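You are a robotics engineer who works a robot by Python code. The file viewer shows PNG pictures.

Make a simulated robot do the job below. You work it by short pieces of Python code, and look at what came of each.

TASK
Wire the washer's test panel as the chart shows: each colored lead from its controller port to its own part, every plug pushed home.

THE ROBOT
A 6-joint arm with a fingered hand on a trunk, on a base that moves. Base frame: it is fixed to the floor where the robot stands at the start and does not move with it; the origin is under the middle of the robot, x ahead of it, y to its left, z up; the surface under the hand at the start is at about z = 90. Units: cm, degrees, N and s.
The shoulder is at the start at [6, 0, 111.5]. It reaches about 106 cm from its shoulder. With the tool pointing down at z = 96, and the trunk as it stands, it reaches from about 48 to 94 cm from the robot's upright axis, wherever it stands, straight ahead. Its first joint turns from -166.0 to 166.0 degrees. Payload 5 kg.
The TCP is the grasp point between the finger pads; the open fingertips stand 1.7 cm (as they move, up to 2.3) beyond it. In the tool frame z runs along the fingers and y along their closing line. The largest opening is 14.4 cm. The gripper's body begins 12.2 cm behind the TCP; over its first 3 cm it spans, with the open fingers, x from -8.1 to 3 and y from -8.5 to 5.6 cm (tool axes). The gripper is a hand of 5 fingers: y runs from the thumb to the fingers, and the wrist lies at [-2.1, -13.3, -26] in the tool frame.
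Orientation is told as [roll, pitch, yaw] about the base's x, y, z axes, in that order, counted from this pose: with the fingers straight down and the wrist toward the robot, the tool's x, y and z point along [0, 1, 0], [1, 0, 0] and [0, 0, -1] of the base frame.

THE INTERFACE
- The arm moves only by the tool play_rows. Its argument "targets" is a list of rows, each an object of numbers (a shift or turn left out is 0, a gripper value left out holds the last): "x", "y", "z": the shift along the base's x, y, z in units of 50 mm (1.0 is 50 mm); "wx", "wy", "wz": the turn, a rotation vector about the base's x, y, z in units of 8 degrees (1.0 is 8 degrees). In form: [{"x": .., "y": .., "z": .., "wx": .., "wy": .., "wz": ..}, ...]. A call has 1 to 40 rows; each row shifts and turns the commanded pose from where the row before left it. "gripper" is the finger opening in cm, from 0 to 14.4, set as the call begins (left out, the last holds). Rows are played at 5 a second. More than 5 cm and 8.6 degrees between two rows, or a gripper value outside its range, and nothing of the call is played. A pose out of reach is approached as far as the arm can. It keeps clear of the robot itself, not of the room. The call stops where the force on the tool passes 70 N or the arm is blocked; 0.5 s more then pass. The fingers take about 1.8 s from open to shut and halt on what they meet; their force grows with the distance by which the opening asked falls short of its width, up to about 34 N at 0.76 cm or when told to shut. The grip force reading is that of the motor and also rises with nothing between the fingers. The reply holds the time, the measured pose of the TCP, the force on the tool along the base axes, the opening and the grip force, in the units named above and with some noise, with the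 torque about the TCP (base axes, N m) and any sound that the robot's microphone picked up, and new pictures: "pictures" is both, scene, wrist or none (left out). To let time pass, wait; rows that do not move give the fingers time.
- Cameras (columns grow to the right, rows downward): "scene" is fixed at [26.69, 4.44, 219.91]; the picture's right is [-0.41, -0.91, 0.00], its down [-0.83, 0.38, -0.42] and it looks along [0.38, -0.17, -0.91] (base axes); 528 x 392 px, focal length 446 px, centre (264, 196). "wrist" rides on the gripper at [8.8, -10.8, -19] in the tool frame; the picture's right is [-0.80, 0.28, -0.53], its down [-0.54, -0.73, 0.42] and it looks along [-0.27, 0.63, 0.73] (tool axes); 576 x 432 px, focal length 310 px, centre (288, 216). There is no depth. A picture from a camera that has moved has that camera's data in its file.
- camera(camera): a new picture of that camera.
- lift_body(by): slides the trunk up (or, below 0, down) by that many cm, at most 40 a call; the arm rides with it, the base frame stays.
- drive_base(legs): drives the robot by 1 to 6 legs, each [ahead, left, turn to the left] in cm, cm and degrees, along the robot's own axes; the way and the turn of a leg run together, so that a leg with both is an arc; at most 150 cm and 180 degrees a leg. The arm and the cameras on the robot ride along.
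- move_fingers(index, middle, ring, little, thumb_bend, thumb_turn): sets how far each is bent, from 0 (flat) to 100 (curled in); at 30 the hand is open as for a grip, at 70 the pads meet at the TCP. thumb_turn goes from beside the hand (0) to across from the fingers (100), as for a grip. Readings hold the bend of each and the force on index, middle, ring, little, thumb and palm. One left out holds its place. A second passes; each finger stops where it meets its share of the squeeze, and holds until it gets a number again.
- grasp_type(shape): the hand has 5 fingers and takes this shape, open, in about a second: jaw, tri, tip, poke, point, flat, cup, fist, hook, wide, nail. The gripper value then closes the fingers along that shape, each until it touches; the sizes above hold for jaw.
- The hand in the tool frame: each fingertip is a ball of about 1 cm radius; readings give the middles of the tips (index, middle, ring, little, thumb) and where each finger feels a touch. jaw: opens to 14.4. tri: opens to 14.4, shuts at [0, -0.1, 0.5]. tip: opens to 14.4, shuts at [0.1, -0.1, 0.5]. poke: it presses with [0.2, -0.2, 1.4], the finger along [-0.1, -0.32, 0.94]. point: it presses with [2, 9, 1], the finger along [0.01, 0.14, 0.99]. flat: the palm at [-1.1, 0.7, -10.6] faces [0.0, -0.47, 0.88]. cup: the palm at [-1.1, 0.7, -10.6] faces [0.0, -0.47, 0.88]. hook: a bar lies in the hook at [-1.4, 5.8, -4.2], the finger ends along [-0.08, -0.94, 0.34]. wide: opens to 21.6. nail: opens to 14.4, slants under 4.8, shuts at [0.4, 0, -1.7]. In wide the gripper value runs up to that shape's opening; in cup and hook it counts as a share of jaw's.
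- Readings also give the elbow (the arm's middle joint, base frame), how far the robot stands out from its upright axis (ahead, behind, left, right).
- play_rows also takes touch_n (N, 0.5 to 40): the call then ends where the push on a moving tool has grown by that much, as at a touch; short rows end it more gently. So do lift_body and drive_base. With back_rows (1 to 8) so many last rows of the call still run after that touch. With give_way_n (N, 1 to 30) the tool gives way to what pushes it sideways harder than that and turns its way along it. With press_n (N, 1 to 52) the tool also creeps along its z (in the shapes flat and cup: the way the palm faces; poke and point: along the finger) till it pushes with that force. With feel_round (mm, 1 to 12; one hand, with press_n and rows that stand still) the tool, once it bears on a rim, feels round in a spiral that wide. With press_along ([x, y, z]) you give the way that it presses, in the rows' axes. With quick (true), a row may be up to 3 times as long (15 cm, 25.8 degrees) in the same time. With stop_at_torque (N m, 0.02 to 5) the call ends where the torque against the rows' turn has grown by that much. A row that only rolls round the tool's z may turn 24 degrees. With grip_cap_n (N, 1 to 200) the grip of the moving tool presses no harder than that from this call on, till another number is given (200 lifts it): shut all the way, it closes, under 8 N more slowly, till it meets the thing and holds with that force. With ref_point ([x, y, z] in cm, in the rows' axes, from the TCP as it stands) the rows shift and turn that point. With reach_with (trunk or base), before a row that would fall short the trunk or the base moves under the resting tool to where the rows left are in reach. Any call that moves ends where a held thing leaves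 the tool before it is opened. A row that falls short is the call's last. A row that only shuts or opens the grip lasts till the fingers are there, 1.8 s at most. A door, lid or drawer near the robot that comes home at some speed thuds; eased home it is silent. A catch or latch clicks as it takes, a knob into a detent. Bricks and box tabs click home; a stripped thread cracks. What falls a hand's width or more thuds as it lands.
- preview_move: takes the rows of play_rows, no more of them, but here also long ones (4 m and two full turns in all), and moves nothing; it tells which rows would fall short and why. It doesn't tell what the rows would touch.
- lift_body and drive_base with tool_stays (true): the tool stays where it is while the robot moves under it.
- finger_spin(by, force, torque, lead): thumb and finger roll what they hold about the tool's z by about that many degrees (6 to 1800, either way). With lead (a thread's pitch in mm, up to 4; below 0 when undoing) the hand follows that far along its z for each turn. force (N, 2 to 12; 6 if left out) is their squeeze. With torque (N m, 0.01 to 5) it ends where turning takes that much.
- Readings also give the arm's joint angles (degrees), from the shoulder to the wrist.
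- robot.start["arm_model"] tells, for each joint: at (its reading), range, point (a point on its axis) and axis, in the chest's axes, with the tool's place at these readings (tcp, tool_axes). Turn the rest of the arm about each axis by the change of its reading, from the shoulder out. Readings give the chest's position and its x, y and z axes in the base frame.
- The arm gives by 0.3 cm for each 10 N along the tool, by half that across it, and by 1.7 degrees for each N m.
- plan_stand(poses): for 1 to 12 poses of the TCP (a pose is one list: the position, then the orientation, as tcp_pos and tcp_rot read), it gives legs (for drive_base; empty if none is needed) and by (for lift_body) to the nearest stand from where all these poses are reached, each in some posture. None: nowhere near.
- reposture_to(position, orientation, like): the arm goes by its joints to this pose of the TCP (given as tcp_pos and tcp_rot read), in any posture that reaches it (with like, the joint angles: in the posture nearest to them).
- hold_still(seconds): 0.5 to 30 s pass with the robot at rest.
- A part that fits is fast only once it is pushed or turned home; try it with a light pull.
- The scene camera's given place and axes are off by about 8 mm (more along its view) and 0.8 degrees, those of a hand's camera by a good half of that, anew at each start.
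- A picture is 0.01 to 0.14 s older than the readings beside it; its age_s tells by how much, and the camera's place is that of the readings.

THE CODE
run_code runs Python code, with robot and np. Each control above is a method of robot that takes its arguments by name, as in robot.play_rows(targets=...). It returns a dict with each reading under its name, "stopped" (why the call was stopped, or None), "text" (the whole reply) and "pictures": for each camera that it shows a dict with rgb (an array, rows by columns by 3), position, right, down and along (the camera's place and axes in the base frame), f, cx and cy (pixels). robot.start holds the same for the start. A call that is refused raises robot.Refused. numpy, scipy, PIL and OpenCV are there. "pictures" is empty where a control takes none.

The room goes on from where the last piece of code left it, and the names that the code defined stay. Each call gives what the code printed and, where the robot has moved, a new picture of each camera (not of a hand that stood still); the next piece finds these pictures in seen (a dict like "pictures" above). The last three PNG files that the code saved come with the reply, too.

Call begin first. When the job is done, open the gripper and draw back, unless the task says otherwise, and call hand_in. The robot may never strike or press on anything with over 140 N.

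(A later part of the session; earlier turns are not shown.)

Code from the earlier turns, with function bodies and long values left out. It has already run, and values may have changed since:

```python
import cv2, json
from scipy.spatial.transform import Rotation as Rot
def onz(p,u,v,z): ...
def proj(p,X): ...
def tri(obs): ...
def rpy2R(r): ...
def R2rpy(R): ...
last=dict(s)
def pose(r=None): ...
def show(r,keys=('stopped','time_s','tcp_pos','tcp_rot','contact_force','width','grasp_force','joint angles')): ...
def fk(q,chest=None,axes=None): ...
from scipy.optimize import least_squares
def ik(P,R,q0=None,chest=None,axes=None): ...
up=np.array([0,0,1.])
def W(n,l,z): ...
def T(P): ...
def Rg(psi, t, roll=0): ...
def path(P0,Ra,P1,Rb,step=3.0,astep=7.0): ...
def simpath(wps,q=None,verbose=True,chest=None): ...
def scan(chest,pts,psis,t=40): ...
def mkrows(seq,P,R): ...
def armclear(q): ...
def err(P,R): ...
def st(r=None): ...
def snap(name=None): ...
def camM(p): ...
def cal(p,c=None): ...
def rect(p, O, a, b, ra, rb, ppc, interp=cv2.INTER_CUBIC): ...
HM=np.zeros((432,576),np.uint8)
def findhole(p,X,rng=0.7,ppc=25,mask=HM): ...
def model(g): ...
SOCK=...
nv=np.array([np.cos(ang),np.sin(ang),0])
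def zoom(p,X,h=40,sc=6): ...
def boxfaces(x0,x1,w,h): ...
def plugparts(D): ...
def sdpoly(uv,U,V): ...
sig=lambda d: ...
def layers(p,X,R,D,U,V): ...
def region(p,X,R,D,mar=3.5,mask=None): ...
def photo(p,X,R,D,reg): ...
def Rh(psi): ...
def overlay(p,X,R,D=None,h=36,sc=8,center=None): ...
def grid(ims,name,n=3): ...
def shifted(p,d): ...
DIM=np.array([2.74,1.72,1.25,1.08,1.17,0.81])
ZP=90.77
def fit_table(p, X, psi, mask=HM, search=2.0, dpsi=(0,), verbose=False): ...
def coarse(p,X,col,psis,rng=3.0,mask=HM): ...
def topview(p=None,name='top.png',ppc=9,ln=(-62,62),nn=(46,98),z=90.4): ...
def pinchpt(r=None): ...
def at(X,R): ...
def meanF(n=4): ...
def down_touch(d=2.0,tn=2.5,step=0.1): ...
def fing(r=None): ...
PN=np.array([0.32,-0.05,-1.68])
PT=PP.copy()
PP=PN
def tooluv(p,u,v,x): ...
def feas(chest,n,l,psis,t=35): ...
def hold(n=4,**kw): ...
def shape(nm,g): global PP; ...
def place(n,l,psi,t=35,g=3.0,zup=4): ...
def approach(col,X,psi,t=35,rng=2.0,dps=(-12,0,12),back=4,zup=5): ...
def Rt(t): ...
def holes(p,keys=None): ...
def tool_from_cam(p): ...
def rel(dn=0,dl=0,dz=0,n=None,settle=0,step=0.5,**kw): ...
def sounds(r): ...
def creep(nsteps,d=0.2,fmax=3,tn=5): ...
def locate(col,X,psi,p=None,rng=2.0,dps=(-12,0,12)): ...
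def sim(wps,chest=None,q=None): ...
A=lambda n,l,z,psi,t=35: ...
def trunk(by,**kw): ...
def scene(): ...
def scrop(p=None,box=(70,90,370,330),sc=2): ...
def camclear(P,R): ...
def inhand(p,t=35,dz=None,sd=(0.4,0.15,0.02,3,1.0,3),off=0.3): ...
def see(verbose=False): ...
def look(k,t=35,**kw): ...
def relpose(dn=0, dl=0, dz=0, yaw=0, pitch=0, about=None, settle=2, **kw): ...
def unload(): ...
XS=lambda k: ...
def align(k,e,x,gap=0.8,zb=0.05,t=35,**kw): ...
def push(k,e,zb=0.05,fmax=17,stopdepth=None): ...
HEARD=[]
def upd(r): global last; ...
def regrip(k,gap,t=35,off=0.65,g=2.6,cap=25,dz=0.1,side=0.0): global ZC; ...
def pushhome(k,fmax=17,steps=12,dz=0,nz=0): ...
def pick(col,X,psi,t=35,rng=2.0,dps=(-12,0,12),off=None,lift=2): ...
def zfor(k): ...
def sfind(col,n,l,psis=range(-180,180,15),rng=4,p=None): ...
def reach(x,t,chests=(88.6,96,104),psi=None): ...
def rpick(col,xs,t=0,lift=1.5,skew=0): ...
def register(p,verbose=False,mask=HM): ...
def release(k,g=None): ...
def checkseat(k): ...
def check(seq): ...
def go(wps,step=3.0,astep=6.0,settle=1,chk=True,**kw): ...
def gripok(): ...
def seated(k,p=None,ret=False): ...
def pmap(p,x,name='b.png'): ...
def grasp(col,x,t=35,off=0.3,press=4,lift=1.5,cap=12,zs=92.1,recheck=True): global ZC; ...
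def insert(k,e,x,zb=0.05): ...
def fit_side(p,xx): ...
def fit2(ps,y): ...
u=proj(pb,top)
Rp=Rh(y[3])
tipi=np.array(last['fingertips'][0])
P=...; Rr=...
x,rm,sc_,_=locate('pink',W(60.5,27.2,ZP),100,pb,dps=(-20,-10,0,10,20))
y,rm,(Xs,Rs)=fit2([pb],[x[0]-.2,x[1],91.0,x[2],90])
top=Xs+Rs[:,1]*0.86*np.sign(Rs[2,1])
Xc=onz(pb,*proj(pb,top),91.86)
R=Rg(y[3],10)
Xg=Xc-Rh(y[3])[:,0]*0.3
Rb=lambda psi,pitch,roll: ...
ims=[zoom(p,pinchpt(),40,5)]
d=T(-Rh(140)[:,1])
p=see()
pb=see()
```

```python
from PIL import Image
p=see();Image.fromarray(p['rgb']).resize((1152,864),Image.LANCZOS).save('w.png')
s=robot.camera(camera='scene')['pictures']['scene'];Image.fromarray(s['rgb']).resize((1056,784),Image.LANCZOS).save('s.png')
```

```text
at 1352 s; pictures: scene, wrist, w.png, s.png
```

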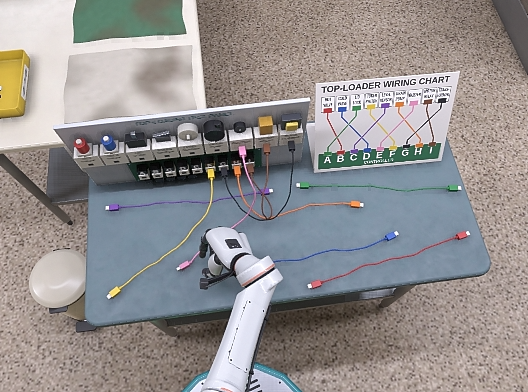

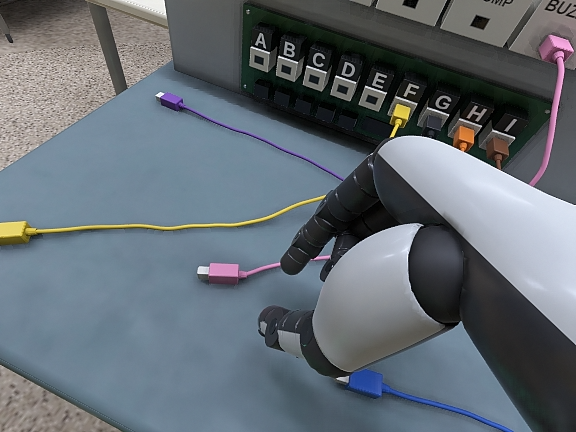

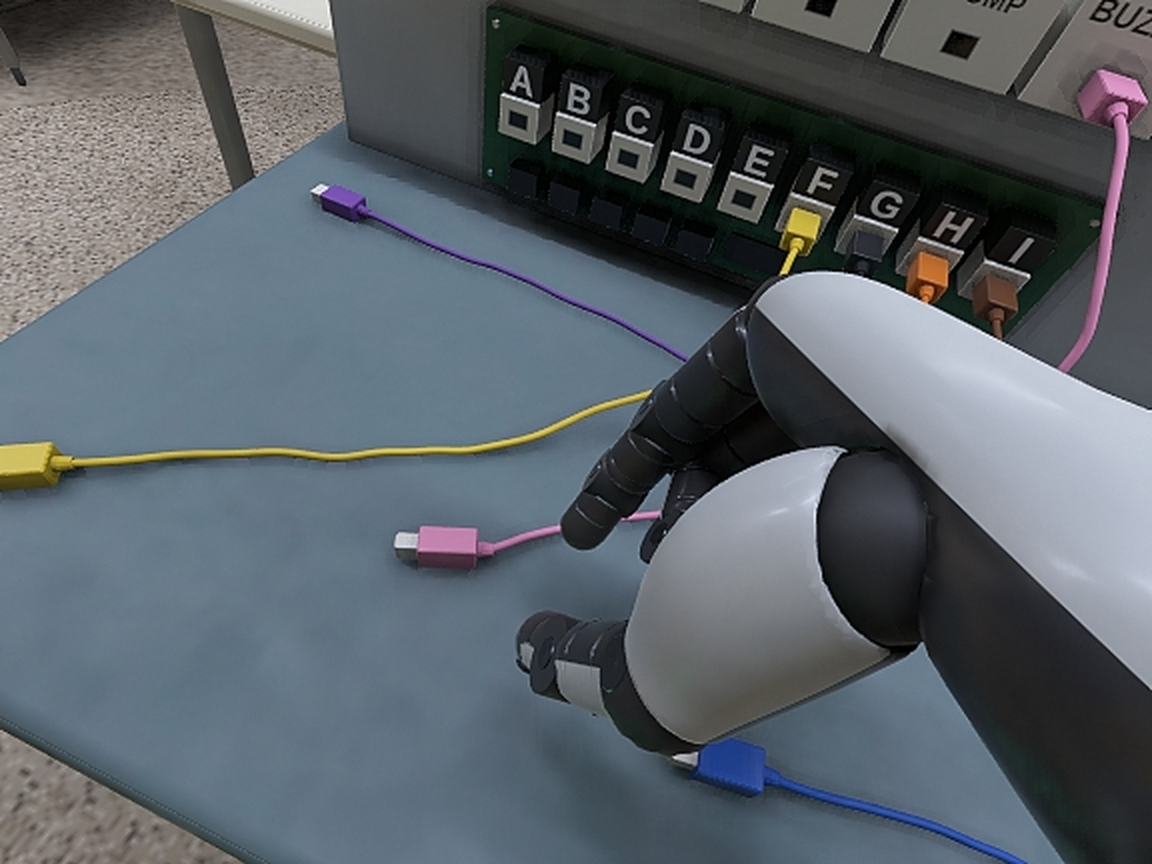

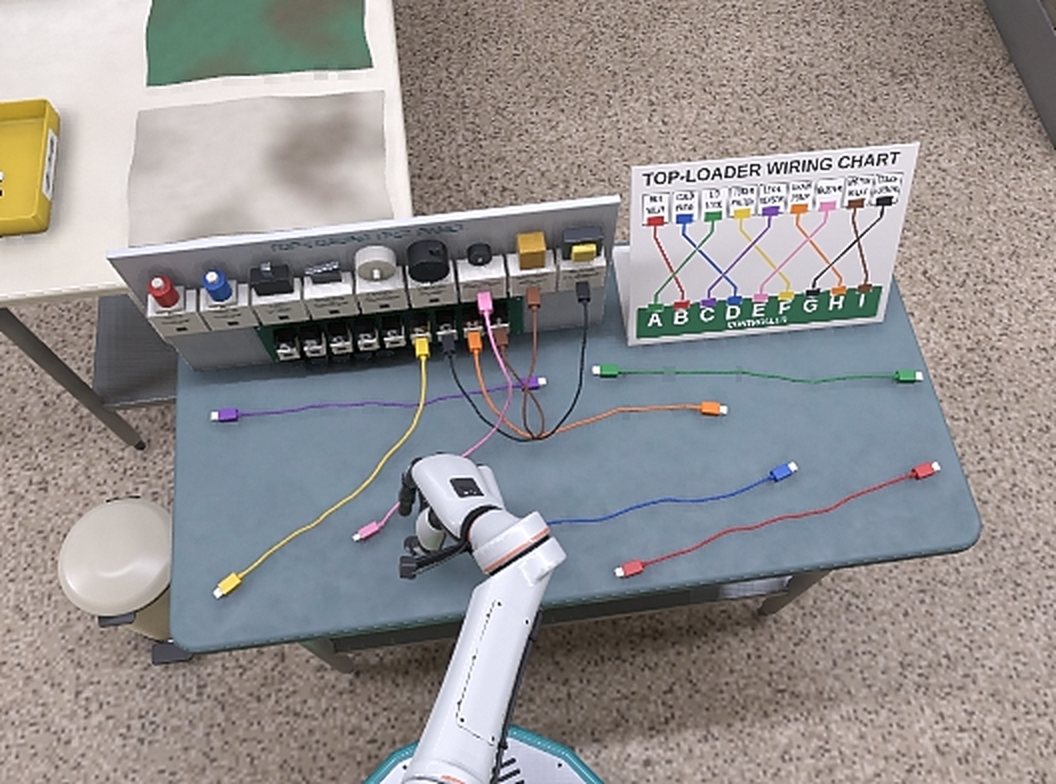

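```python
p1=see()
hold(3,gripper=5.0)
go(at(W(65,31,95.5)-Rh(112)[:,0]*3,Rg(112,20)),settle=2)
p2=see()
b=coarse(p2,W(65,31,91),'pink',[100,110,120],2.5);print(b)
y,rm,(Xp,Rp_)=fit2([p2],[*T(b[1])[:2],91,b[2],90]);print(y,rm)
fing()
grid([overlay(p2,Xp,Rp_,h=40,sc=5),zoom(p2,Xp,40,5)],'a.png')
```

```text
(np.float32(287.36945), array([70.83, 10.11, 91.27]), 120)
[ 65.26  29.33  90.89 115.22  74.31] 0.6183784657397811
w 4.62 gf 0.1 ff [0.1, 0.1, 0.0, 0.1, 0.0, 0.0] tips [0.03, 3.54, 0.55] [-0.12, -3.58, 0.48] touch None None
at 1356 s; pictures: scene, wrist, a.png
```

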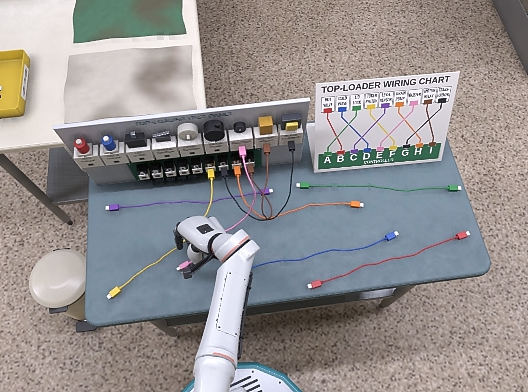

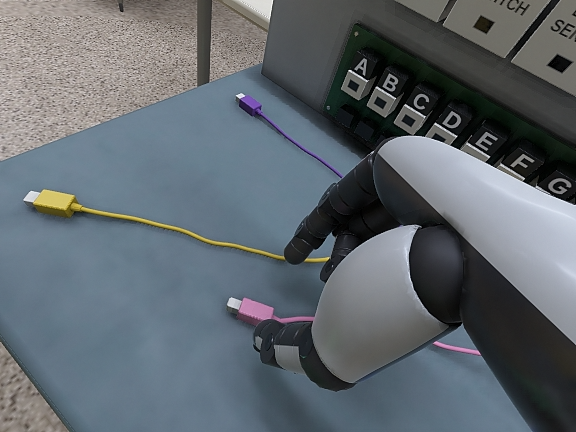

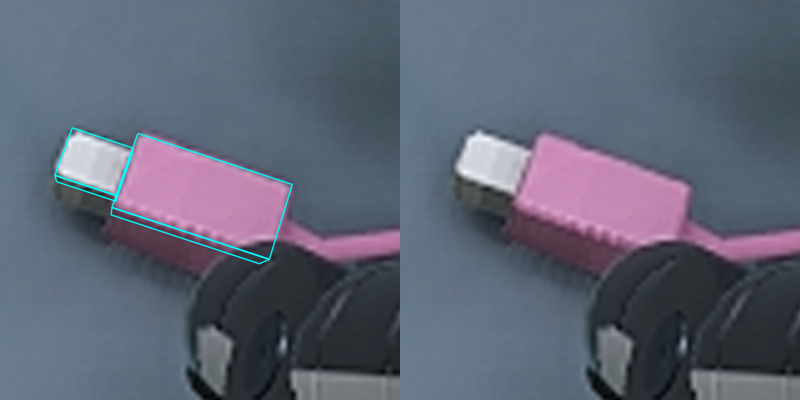

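```python
def fit3(ps,y,z):
    y=np.array(y,float);sc=np.array([1,1,20.]);roll=y[3]
    po=lambda v:(W(v[0],v[1],z),Rh(v[2])@Rot.from_euler('x',roll,degrees=True).as_matrix())
    v=y[:3].copy()
    for mar in (8,5,4):
        rgs=[region(p,*po(v),DIM,mar,HM) for p in ps]
        oo=least_squares(lambda d:np.concatenate([photo(p,*po(v+(d-1)*sc),DIM,rg) for p,rg in zip(ps,rgs)]),np.ones(3),diff_step=0.01,max_nfev=20);v=v+(oo.x-1)*sc
    return v,np.sqrt(np.mean(oo.fun**2)),po(v)
ims=[]
for roll,z in ((90,91.0),(0,90.77)):
    for p in (p1,p2):
        v,rm,(X_,R_)=fit3([p],[64.8,29.2,115,roll],z);print(roll,v,rm);ims.append(overlay(p,X_,R_,h=40,sc=5))
grid(ims,'a.png',2)
```

```text
90 [ 64.97  29.16 112.89] 0.6117859801646677
90 [ 65.03  29.21 114.42] 0.6018912300920954
0 [ 65.35  29.38 114.53] 0.8822366286500587
0 [ 65.04  29.23 111.53] 1.00396322027996
at 1356 s; pictures: a.png
```

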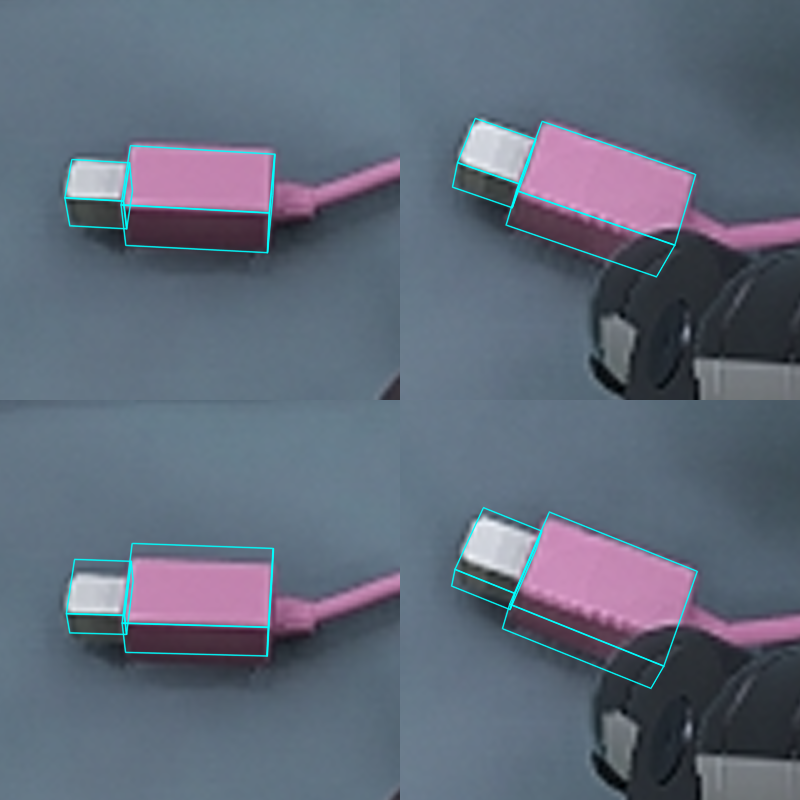

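```python
xs=np.array([65.0,29.2,114.]);Hh=Rh(xs[2]);R=Rg(xs[2],20);TH=np.array(last['fingertips'][4])
def tb(xr,h,al=-0.2): return (W(xs[0],xs[1],90.14+h)+Hh[:,1]*(-0.625-xr)+Hh[:,0]*al-R@TH,R)
go([tb(-2.9,3.5),tb(-2.9,1.45)],step=1.0,settle=2,touch_n=4)
ims=[]
for xr,h in ((-2.25,1.62),(-1.72,2.0),(-1.31,2.17),(-0.96,2.24),(-0.5,2.28),(0.0,2.3)):
    go(tb(xr,h),step=.25,settle=1);p=cal(snap());ims.append(zoom(p,W(xs[0],xs[1],91)-Hh[:,1]*0.5,40,5))
    print(xr,np.round((pose()[0]+pose()[1]@TH-W(xs[0],xs[1],90.14))@Hh,2),last['finger forces'][4])
rel(0,0,1.0,step=.25,settle=2);p=cal(snap());ims.append(zoom(p,W(xs[0],xs[1],91)-Hh[:,1]*0.5,40,5))
go(at(W(65,29.2,96)-Hh[:,0]*4,Rg(112,25)),settle=2);p=see();ims.append(zoom(p,W(xs[0],xs[1],91)-Hh[:,1]*0.5,40,5))
grid(ims,'a.png',4)
```

```text
-2.25 [-0.23  1.56  1.58] 0.1
-1.72 [-0.22  1.15  1.99] 0.0
-1.31 [-0.24  0.68  2.25] 0.0
-0.96 [-0.11  0.33  2.15] 0.1
-0.5 [-0.23 -0.22  2.39] 0.0
0.0 [-0.23 -0.61  2.2 ] 0.1
at 1370 s; pictures: scene, wrist, a.png
```

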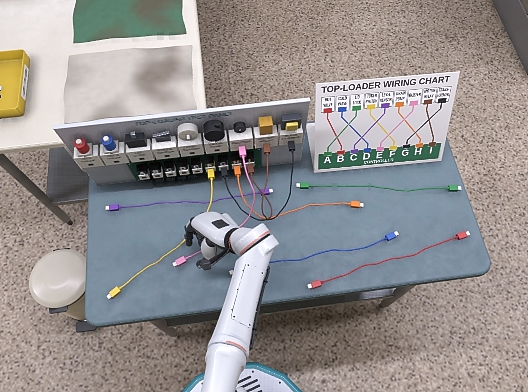

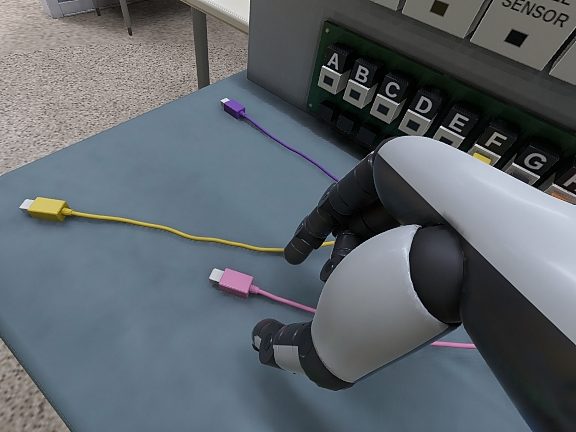

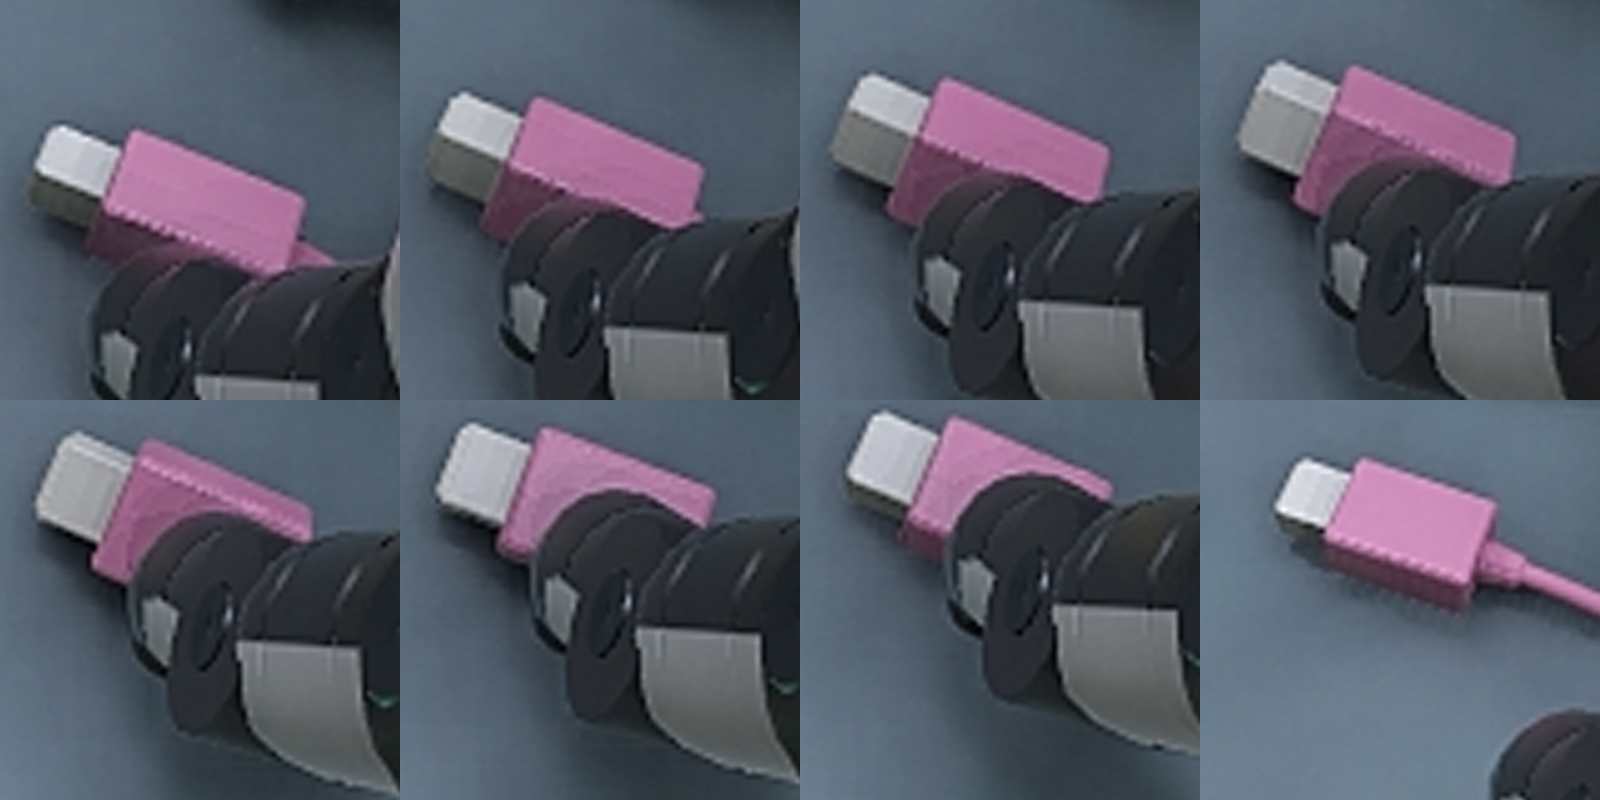

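```python
def pushhome(k,fmax=17,steps=12,dz=0,nz=0):
    log=[];n0=len(HEARD);out=None;d=0
    for i in range(steps):
        r=rel(0.2,0,dz if i<nz else 0,settle=2,touch_n=12);d+=.2;F=T(r.get('mean force',r['contact_force']))
        log.append(f"{d:.1f}:{-F[0]:.1f}/{F[1]:.1f}/{F[2]:.1f} z{pinchpt()[2]-SOCK[k][2]:.2f}"+(' STOP '+r['stopped'][:50] if r['stopped'] else ''))
        snap_=any('snap' in z or 'click' in z for _,z in HEARD[n0:])
        if (r['stopped'] and 'left the tool' in r['stopped']) or last['width']<1.0: out='lost';break
        if snap_ and -F[0]>13.5: out='home';break
        if -F[0]>fmax: out='home' if snap_ else 'force';break
    print(' | '.join(log));print('->',out,'snap',snap_,T(pinchpt()-SOCK[k]));fing()
    return out
def insert(k,e,x,zb=0.08,cap=21,**kw):
    p,x,e,im=align(k,e,x,zb=zb,**kw);ims=[im[25:425,25:425]]
    out=push(k,e,zb=zb,stopdepth=0.65)
    if out=='partial':
        hold(3,grip_cap_n=cap,gripper=0)
        out=pushhome(k,steps=8,fmax=19.5) if last['width']>1.0 else 'lost'
    if out=='home':
        release(k);ims.append(checkseat(k))
    else:
        p=see();ims.append(zoom(p,SOCK[k]-nv*1.5,40,5))
    grid(ims,'a.png');return out
x,im=pick('pink',W(66.3,29.9,ZP),113)
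print(gripok())
p=see(True);x0,X,R=inhand(p,dz=-0.55);print(x0)
grid([im,overlay(p,X,R,h=40,sc=5)],'a.png')
```

```text
pink at [ 66.6   30.2  112.51] rms 0.46 score 216
recheck [0.05 0.08] 0.2 0.6 443
touch z 91.39 closed z 91.33 w 1.48
w 1.3 gf 5.5 ff [4.5, 0.1, 0.1, 0.0, 4.6, 0.1] tips [0.09, 1.67, 0.56] [-0.07, -1.89, 0.41] touch [[0.11, 0.79, 0.59], None, None, None, [-0.06, -0.97, 0.52]] None
on table [ 0.54  0.02 -0.55  0.84  0.03 -0.84]
(True, array([0.03, 0.11]))
reg 5 [ 0.11 -0.03  0.04]
[ 0.51  0.09 -0.54  0.14 -0.14  2.71]
at 1385 s; pictures: scene, wrist, a.png
```

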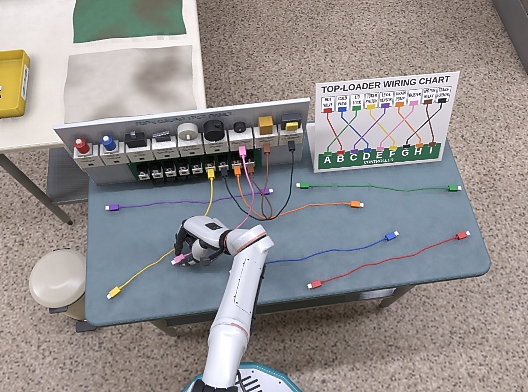

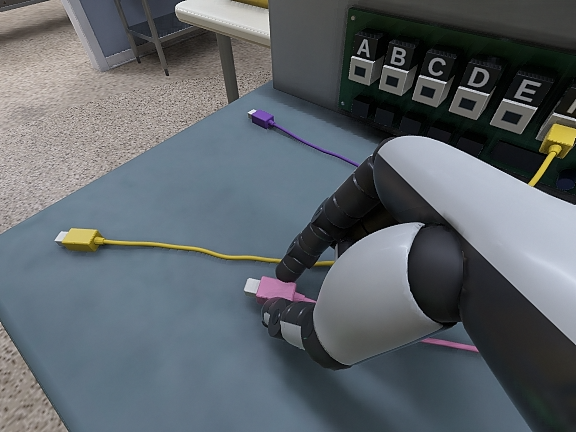

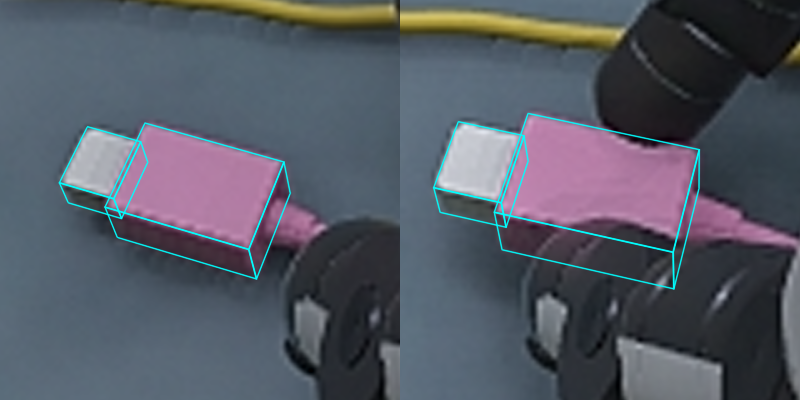

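```python
hold(5,gripper=0,grip_cap_n=12);fing();print(gripok())
wps=[A(70,31,95,90),A(74,29,97.5,55),A(78,25,zfor('E'),20),A(81,22.6,zfor('E'),0)]
sim(wps)
```

```text
w 1.1 gf 5.5 ff [4.9, 0.0, 0.1, 0.0, 4.9, 0.0] tips [0.09, 1.67, 0.56] [0.03, -1.88, 0.43] touch [[0.12, 0.73, 0.6], None, None, None, [-0.02, -1.0, 0.47]] None
(True, array([0.04, 0.04]))
[70. 31. 95.] q [ 29.  -0. 119.  47.  50. -54.] err 0.0 m5 50 jump 5
[74.  29.  97.5] q [ 17.  -9. 124.   6.  18.  32.] err 0.0 m5 18 jump 18
[78.   25.   99.13] q [  5.  -2. 115. -66.  48. 114.] err 0.0 m5 18 jump 18
[81.   22.6  99.13] q [  2.   9. 102. -73.  70. 122.] err 0.0 m5 52 jump 4
at 1386 s; pictures: scene, wrist
```

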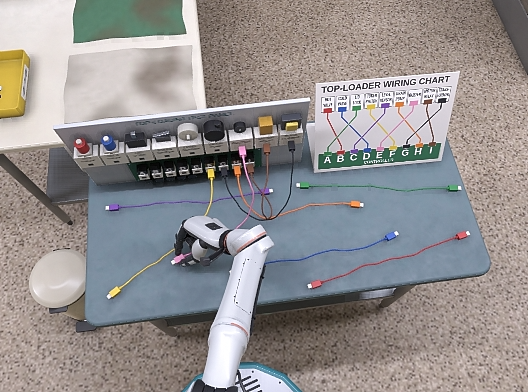

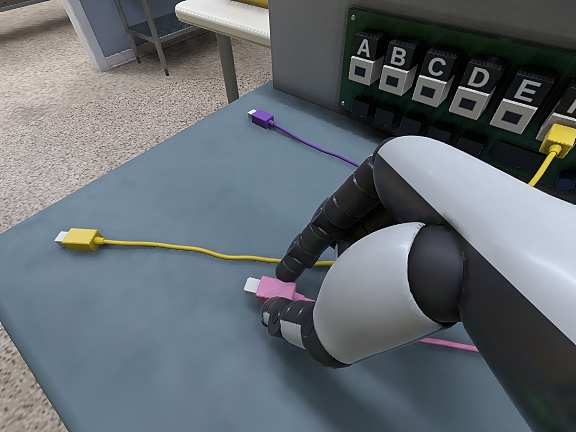

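```python
def held():
    tp=np.array(last['fingertips']);return last['finger forces'][0]>1.5 and np.linalg.norm(tp[0]-tp[4])>3.0
def pushhome(k,fmax=17,steps=12,dz=0,nz=0):
    log=[];n0=len(HEARD);out=None;d=0
    for i in range(steps):
        r=rel(0.2,0,dz if i<nz else 0,settle=2,touch_n=12);d+=.2;F=T(r.get('mean force',r['contact_force']))
        log.append(f"{d:.1f}:{-F[0]:.1f}/{F[1]:.1f}/{F[2]:.1f} z{pinchpt()[2]-SOCK[k][2]:.2f}"+(' STOP '+r['stopped'][:50] if r['stopped'] else ''))
        snap_=any('snap' in z or 'click' in z for _,z in HEARD[n0:])
        if (r['stopped'] and 'left the tool' in r['stopped']) or not held(): out='lost';break
        if snap_ and -F[0]>13.5: out='home';break
        if -F[0]>fmax: out='home' if snap_ else 'force';break
    print(' | '.join(log));print('->',out,'snap',snap_,T(pinchpt()-SOCK[k]));fing()
    return out
def insert(k,e,x,zb=0.08,cap=21,**kw):
    p,x,e,im=align(k,e,x,zb=zb,**kw);ims=[im[25:425,25:425]]
    out=push(k,e,zb=zb,stopdepth=0.65)
    if out=='partial':
        hold(3,grip_cap_n=cap,gripper=0)
        out=pushhome(k,steps=8,fmax=19.5) if held() else 'lost'
    if out=='home':
        release(k);ims.append(checkseat(k))
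    else:
        p=see();ims.append(zoom(p,SOCK[k]-nv*1.5,40,5))
    grid(ims,'a.png');return out
ZC=91.28
go(wps,step=1.5,astep=4);print(held(),gripok())
go(A(85,22.6,zfor('E'),0),step=1.0,settle=2)
p,x,e,im=look('E');fing();Image.fromarray(im).save('a.png')
```

```text
True (True, array([0.08, 0.15]))
reg 6 [ 0.07 -0.04  0.03]
inhand [ 0.57  0.01 -0.58 -2.02 -1.47  0.09] | nose-sock [-3.51  0.05  0.15] | axis [0.3  1.54] | cam-read [ 0.03 -0.04  0.03] | ff 4.7 4.6
w 1.6 gf 5.1 ff [4.7, 0.1, 0.0, 0.0, 4.6, 0.0] tips [0.09, 1.67, 0.56] [0.1, -1.88, 0.38] touch [[0.12, 0.78, 0.62], None, None, None, [0.08, -0.92, 0.5]] None
at 1395 s; pictures: scene, wrist, a.png
```

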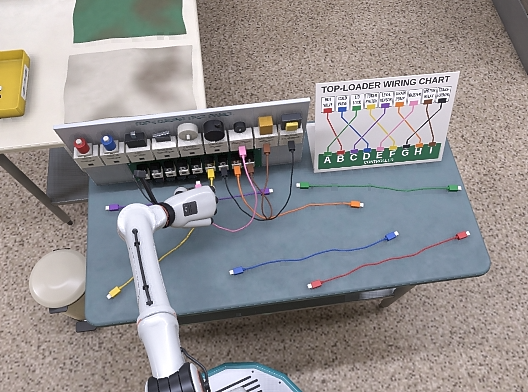

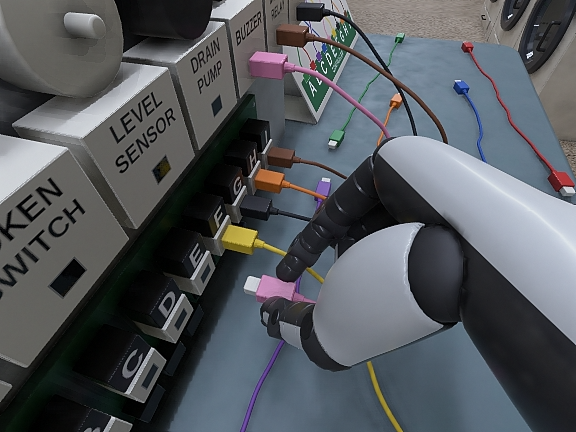

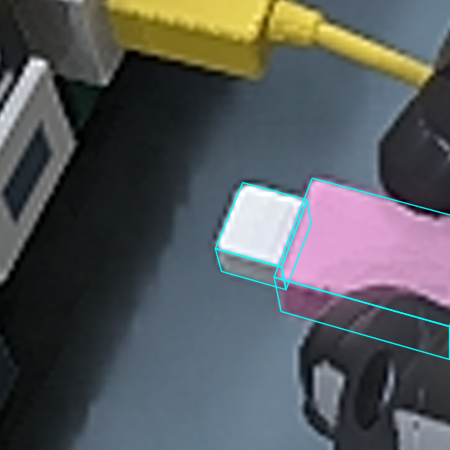

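```python
p,x,e,im=align('E',e,x,zb=0.08);ims=[im[25:425,25:425]]
out=push('E',e,zb=0.08,stopdepth=0.65)
p,x,e,im=look('E');ims.append(im[25:425,25:425]);print(gripok());grid(ims,'a.png')
```

```text
reg 6 [-0.08  0.08  0.15]
inhand [ 0.58  0.   -0.58 -2.52 -1.52  0.01] | nose-sock [-0.85 -0.01  0.16] | axis [0.23 1.58] | cam-read [-0.05 -0.02  0.04] | ff 4.7 4.6
-0.1:-0.4/-0.1/-0.1 | 0.1:-0.4/-0.0/-0.1 | 0.3:1.1/0.1/-0.0 | 0.5:3.1/0.3/0.9 | 0.7:5.4/0.1/0.6
-> partial snap False [88.94 22.61 99.13]
w 1.42 gf 12.0 ff [11.4, 0.0, 0.0, 0.0, 11.4, 0.0] tips [0.13, 1.57, 0.47] [-0.02, -1.72, 0.45] touch [[0.16, 0.84, 0.58], None, None, None, [-0.05, -1.03, 0.54]] None
reg 5 [0.   0.08 0.01]
inhand [ 0.41 -0.01 -0.58 -2.4   0.05  2.41] | nose-sock [0.34 0.07 0.11] | axis [ 2.09 -0.11] | cam-read [-0.01  0.    0.04] | ff 11.3 11.4
(True, array([0.19, 0.01]))
at 1403 s; pictures: scene, wrist, a.png
```

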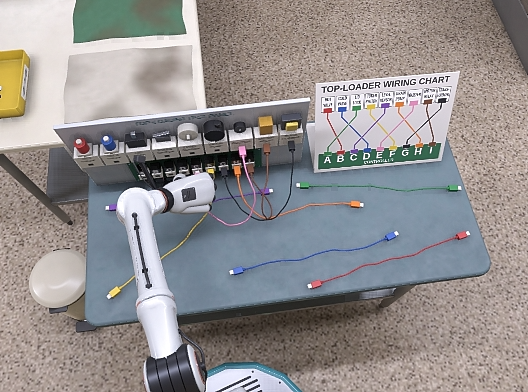

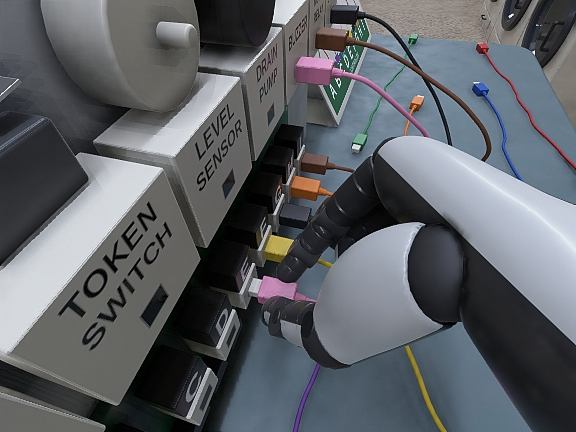

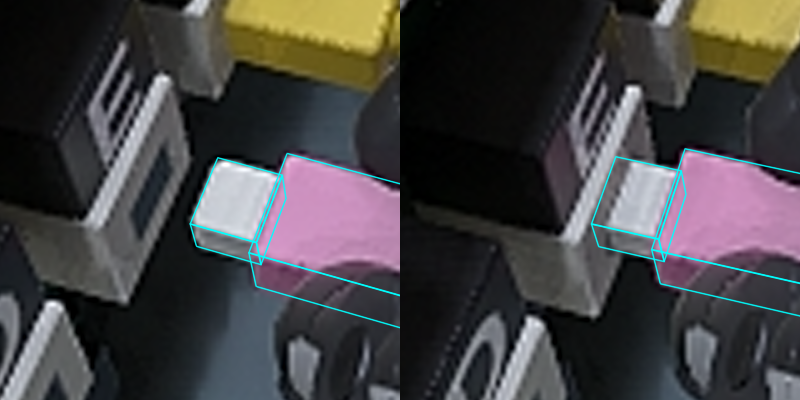

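```python
ims=[]
for i in range(2):
    r=rel(0.17,0,0.03,settle=3,touch_n=12);print(T(r['mean force']),sounds(r),r['stopped'])
    p,x,e,im=look('E');ims.append(im[25:425,25:425]);print(gripok())
    if e[0]>0.5 or not held(): break
grid(ims,'a.png')
```

```text
[-8.08 -0.52  1.05] [] None
reg 5 [ 0.04 -0.01 -0.05]
inhand [ 0.39 -0.   -0.57 -2.25 -0.85  3.56] | nose-sock [0.43 0.13 0.2 ] | axis [3.24 0.75] | cam-read [0.06 0.04 0.08] | ff 11.3 11.5
(True, array([ 0.2 , -0.01]))
[-8.04  0.02  1.04] [] None
reg 5 [-0.07 -0.06  0.03]
inhand [ 0.39  0.02 -0.58 -1.95 -0.24  3.29] | nose-sock [0.59 0.12 0.2 ] | axis [2.98 0.12] | cam-read [ 0.03 -0.15  0.08] | ff 10.6 10.7
(True, array([0.  , 0.04]))
at 1406 s; pictures: scene, wrist, a.png
```

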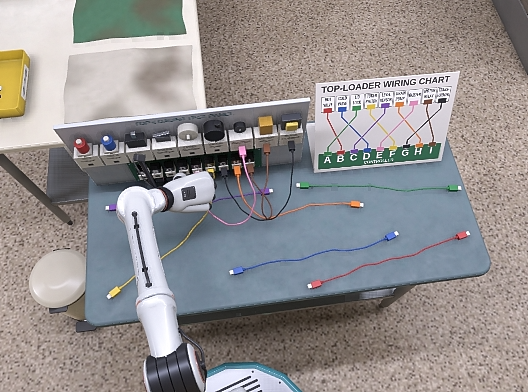

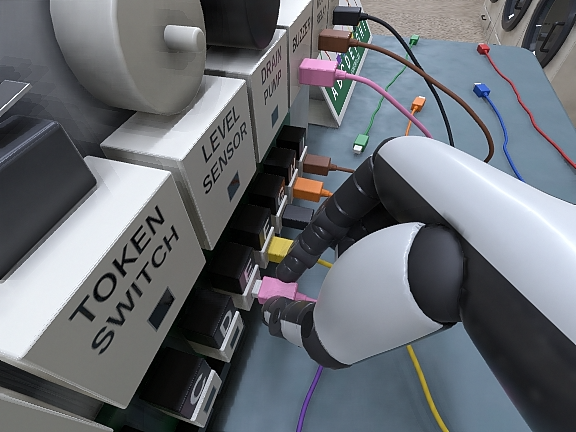

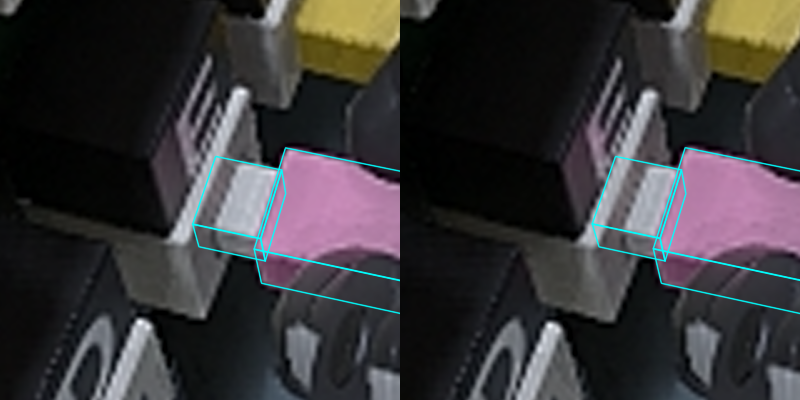

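```python
hold(3,grip_cap_n=20,gripper=0);fing()
out=pushhome('E',steps=8,fmax=19.5) if held() else 'lost'
if out=='home':
    release('E');im=checkseat('E')
else:
    p,x,e,im=look('E')
Image.fromarray(im).save('a.png')
```

```text
w 1.27 gf 19.8 ff [17.9, 0.0, 0.0, 0.1, 18.2, 0.1] tips [0.03, 1.44, 0.64] [-0.02, -1.72, 0.45] touch [[0.1, 0.87, 0.58], None, None, None, [-0.02, -0.98, 0.55]] None
   [heard: snap at 1410.0]
0.2:9.7/1.3/1.4 z0.82 | 0.4:13.6/0.8/2.1 z0.82 | 0.6:15.7/0.9/2.3 z0.83 | 0.8:14.8/1.4/1.9 z0.71
-> home snap True [-1.77 -0.01  0.71]
w 1.24 gf 20.0 ff [17.7, 0.1, 0.0, 0.1, 19.5, 0.0] tips [0.03, 1.44, 0.64] [0.0, -1.78, 0.39] touch [[0.11, 0.81, 0.6], None, None, None, [-0.14, -1.03, 0.47]] None
unloaded [-2.22  1.65  0.76] [89.54 22.65 99.19]
socket E gap 0.04
at 1419 s; pictures: scene, wrist, a.png
```

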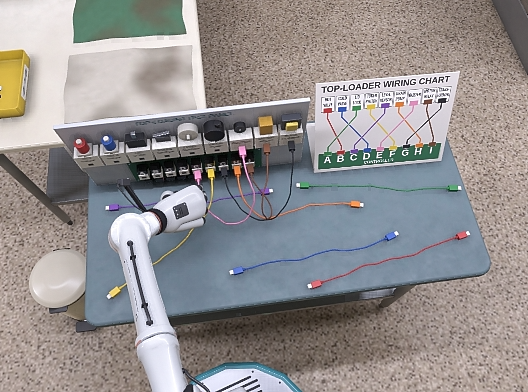

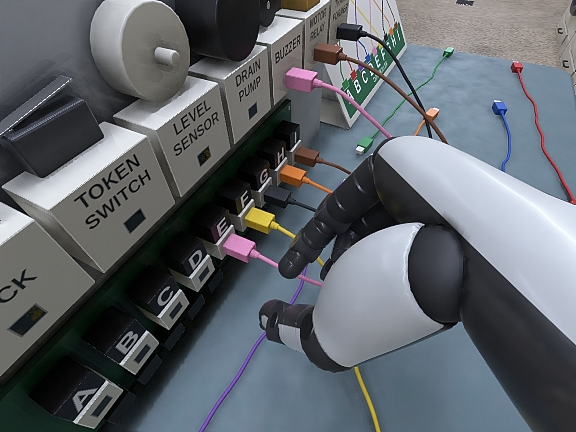

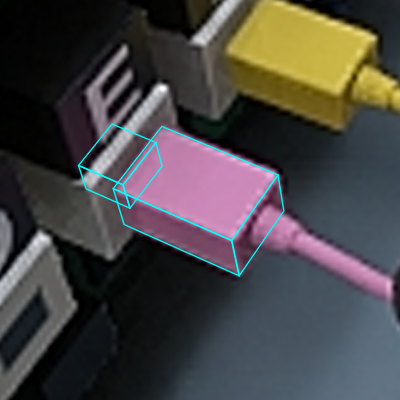

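```python
wps=[A(76,27,108,10),A(68,10,108,0,25)]
sim(wps);go(wps,settle=2)
p=see();Image.fromarray(p['rgb']).resize((1152,864),Image.LANCZOS).save('w.png')
Image.fromarray(scrop(box=(170,120,400,290),sc=5)).save('s.png')
```

```text
[ 76.  27. 108.] q [ -2.  -3. 104. -69.  72. 108.] err 0.0 m5 66 jump 2
[ 68.  10. 108.] q [ 17. -10. 107. -63.  76.  88.] err 0.0 m5 73 jump 2
at 1423 s; pictures: scene, wrist, w.png, s.png
```

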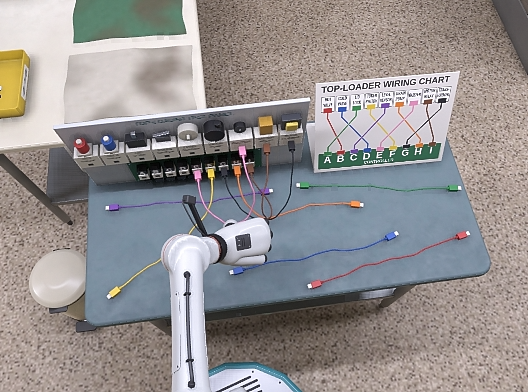

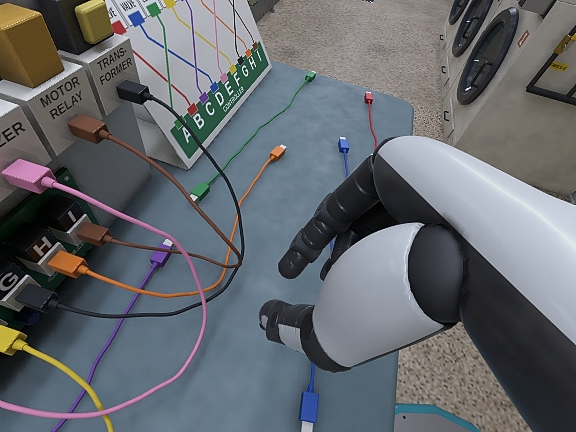

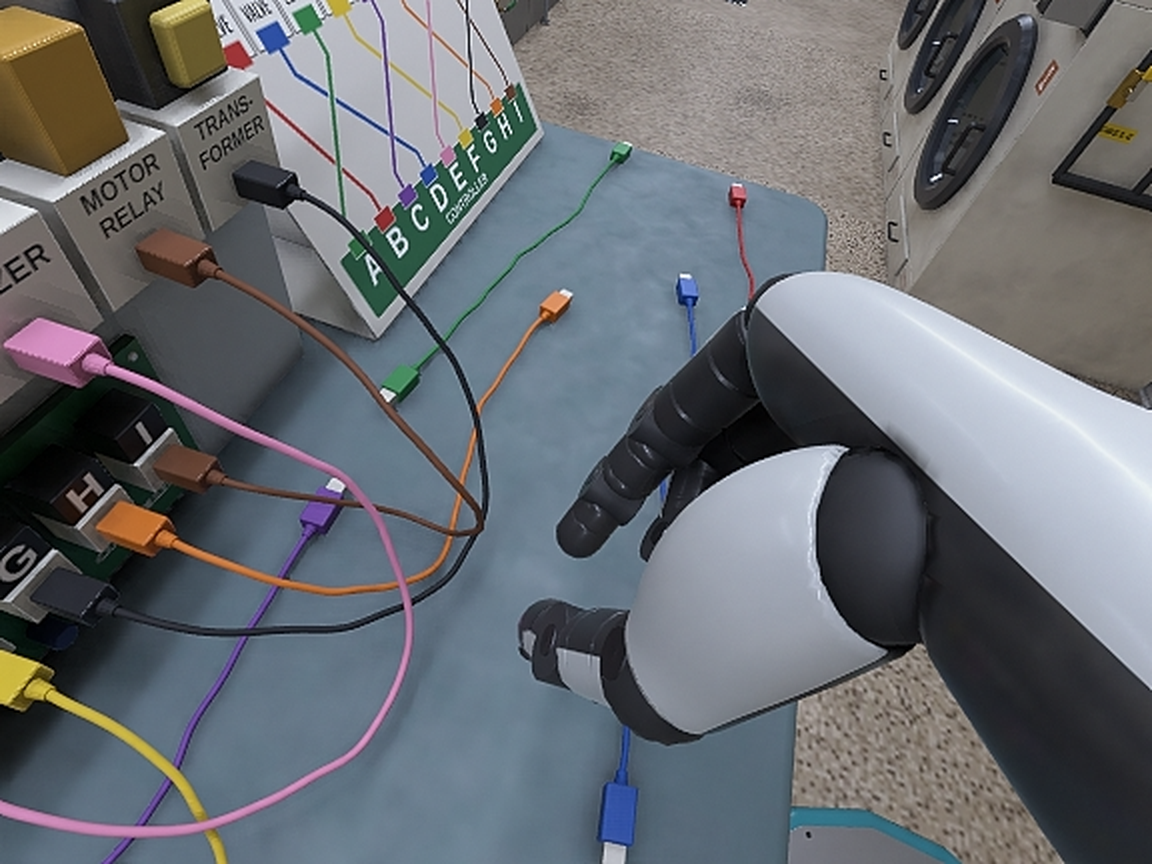

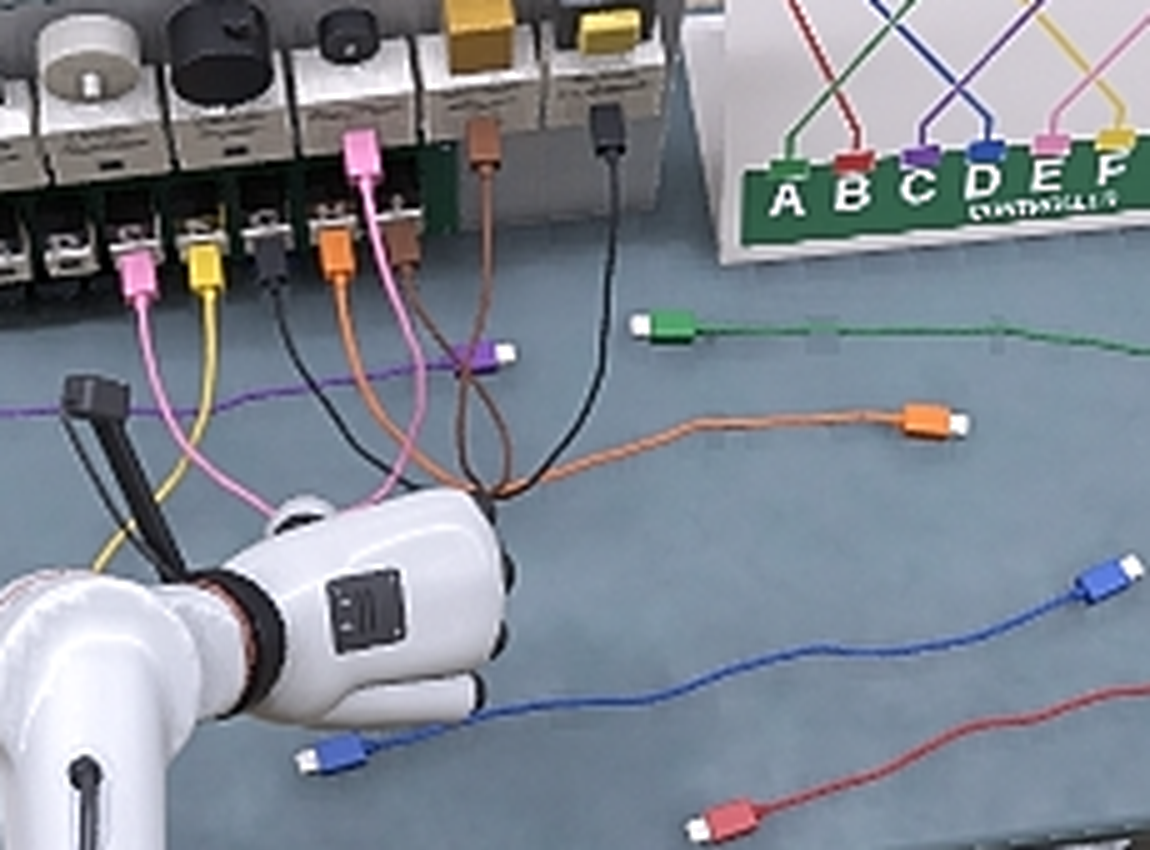

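```python
xo=sfind('orange',77.6,-24.5,psis=range(-120,-80,8),rng=3)
X=W(xo[0],xo[1],ZP);ph=xo[2]+180
for t in (0,10,20):
    print('t',t);sim([A(66,-5,106,35,t),A(72,-22,101,ph,t),A(xo[0],xo[1],91.3,ph,t),A(70,-20,92,90,t),A(72.5,-20.5,91.3,125,t)])
print('direct');sim([A(66,-5,106,20,35),A(68,-16,100,-55,35),A(72.5,-20.5,91.3,-55,35)])
```

```text
orange scene [  77.56  -24.49 -104.77] rms 0.62 score 333
t 0
[ 66.  -5. 106.] q [ 41.  -1.  95. -39.  64.  20.] err 0.0 m5 64 jump 6
[ 72. -22. 101.] q [ 62.  28.  65.   4.  66. -57.] err 0.0 m5 55 jump 8
[ 77.56 -24.49  91.3 ] q [ 60.  41.  59.   8.  58. -55.] err 0.0 m5 58 jump 2
[ 70. -20.  92.] q [ 64.  29.  76.  17.  63. -81.] err 0.0 m5 58 jump 5
[ 72.5 -20.5  91.3] q [  65.   51.   42.    6.  101. -118.] err 0.0 m5 66 jump 6
t 10
[ 66.  -5. 106.] q [ 47.  -4. 100. -24.  55.  18.] err 0.0 m5 55 jump 8
[ 72. -22. 101.] q [ 66.  34.  58.   9.  76. -60.] err 0.0 m5 53 jump 8
[ 77.56 -24.49  91.3 ] q [ 64.  46.  51.  12.  69. -59.] err 0.0 m5 69 jump 2
[ 70. -20.  92.] q [ 67.  36.  67.  17.  76. -82.] err 0.0 m5 70 jump 5
[ 72.5 -20.5  91.3] q [  65.   68.   12.   -5.  126. -118.] err 1.13 m5 80 jump 16
t 20
[ 66.  -5. 106.] q [ 52.  -7. 105.  -7.  47.  10.] err 0.0 m5 47 jump 11
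[ 72. -22. 101.] q [ 69.  39.  51.  13.  86. -62.] err 0.0 m5 48 jump 10
[ 77.56 -24.49  91.3 ] q [ 67.  53.  41.  16.  80. -61.] err 0.0 m5 80 jump 3
[ 70. -20.  92.] q [ 69.  43.  57.  16.  88. -82.] err 0.0 m5 81 jump 5
[ 72.5 -20.5  91.3] q [  66.   70.   12.   -6.  131. -116.] err 4.06 m5 94 jump 16
direct
[ 66.  -5. 106.] q [ 53. -13. 116.  -2.  33.  33.] err 0.0 m5 33 jump 14
[ 68. -16. 100.] q [ 35.  20.  87. -79.  94. 123.] err 0.0 m5 32 jump 12
[ 72.5 -20.5  91.3] q [ 37.  33.  80. -77.  86. 130.] err 0.0 m5 86 jump 2
at 1423 s; pictures: none, as the robot has not moved
```

```python
def rpick(col,xs,t=0,lift=1.5,skew=0):
    ph=xs[2]+180;ph=(ph+180)%360-180;X=W(xs[0],xs[1],ZP)
    go(at(X+up*5-Rh(ph)[:,0]*4.5,Rg(ph,t)),gripper=2.9 if PP is PN else 3.0)
    x,rm,sc_,p=locate(col,X,xs[2],dps=(-8,0,8));print(col,'at',x,round(rm,2),round(sc_))
    im=overlay(p,W(x[0],x[1],ZP),Rh(x[2]),h=40,sc=5)
    if rm>1.0 or np.hypot(x[0]-xs[0],x[1]-xs[1])>1.2: raise RuntimeError('odd fit')
    ph=(x[2]+360)%360-180
    grasp(col,[x[0],x[1],ph+skew],t,off=-0.1,press=4,lift=lift,cap=12 if PP is PT else 18,recheck=False)
    return x,im
go([A(64,-5,106,35,0),A(72,-20,101,75,0)],gripper=3.0)
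x,im=rpick('orange',xo,t=0,lift=1.0)
go([A(73,-23,92.4,80,0),A(69.5,-20,92.4,92,0),A(71.5,-19.5,92.4,120,0)],step=1.5,astep=4);print(held())
place(71.5,-19.5,120,t=0)
go(A(70,-17,100,95,0))
xo2=sfind('orange',71.5,-19.5,psis=range(-90,-40,8),rng=3)
Image.fromarray(scrop(box=(170,120,400,290),sc=4)).save('s.png')
```

```text
orange at [  77.65  -24.69 -104.36] 0.53 396
touch z 91.27 closed z 91.26 w 1.36
w 1.35 gf 12.4 ff [11.1, 0.0, 0.1, 0.1, 11.1, 0.1] tips [0.09, 1.78, 0.6] [-0.02, -1.66, 0.41] touch [[0.09, 0.93, 0.58], None, None, None, [-0.04, -0.91, 0.4]] None
True
placed at [ 71.58 -19.4   91.29] False
orange scene [  74.57  -21.5  -113.47] rms 1.46 score 213
at 1453 s; pictures: scene, wrist, s.png
```

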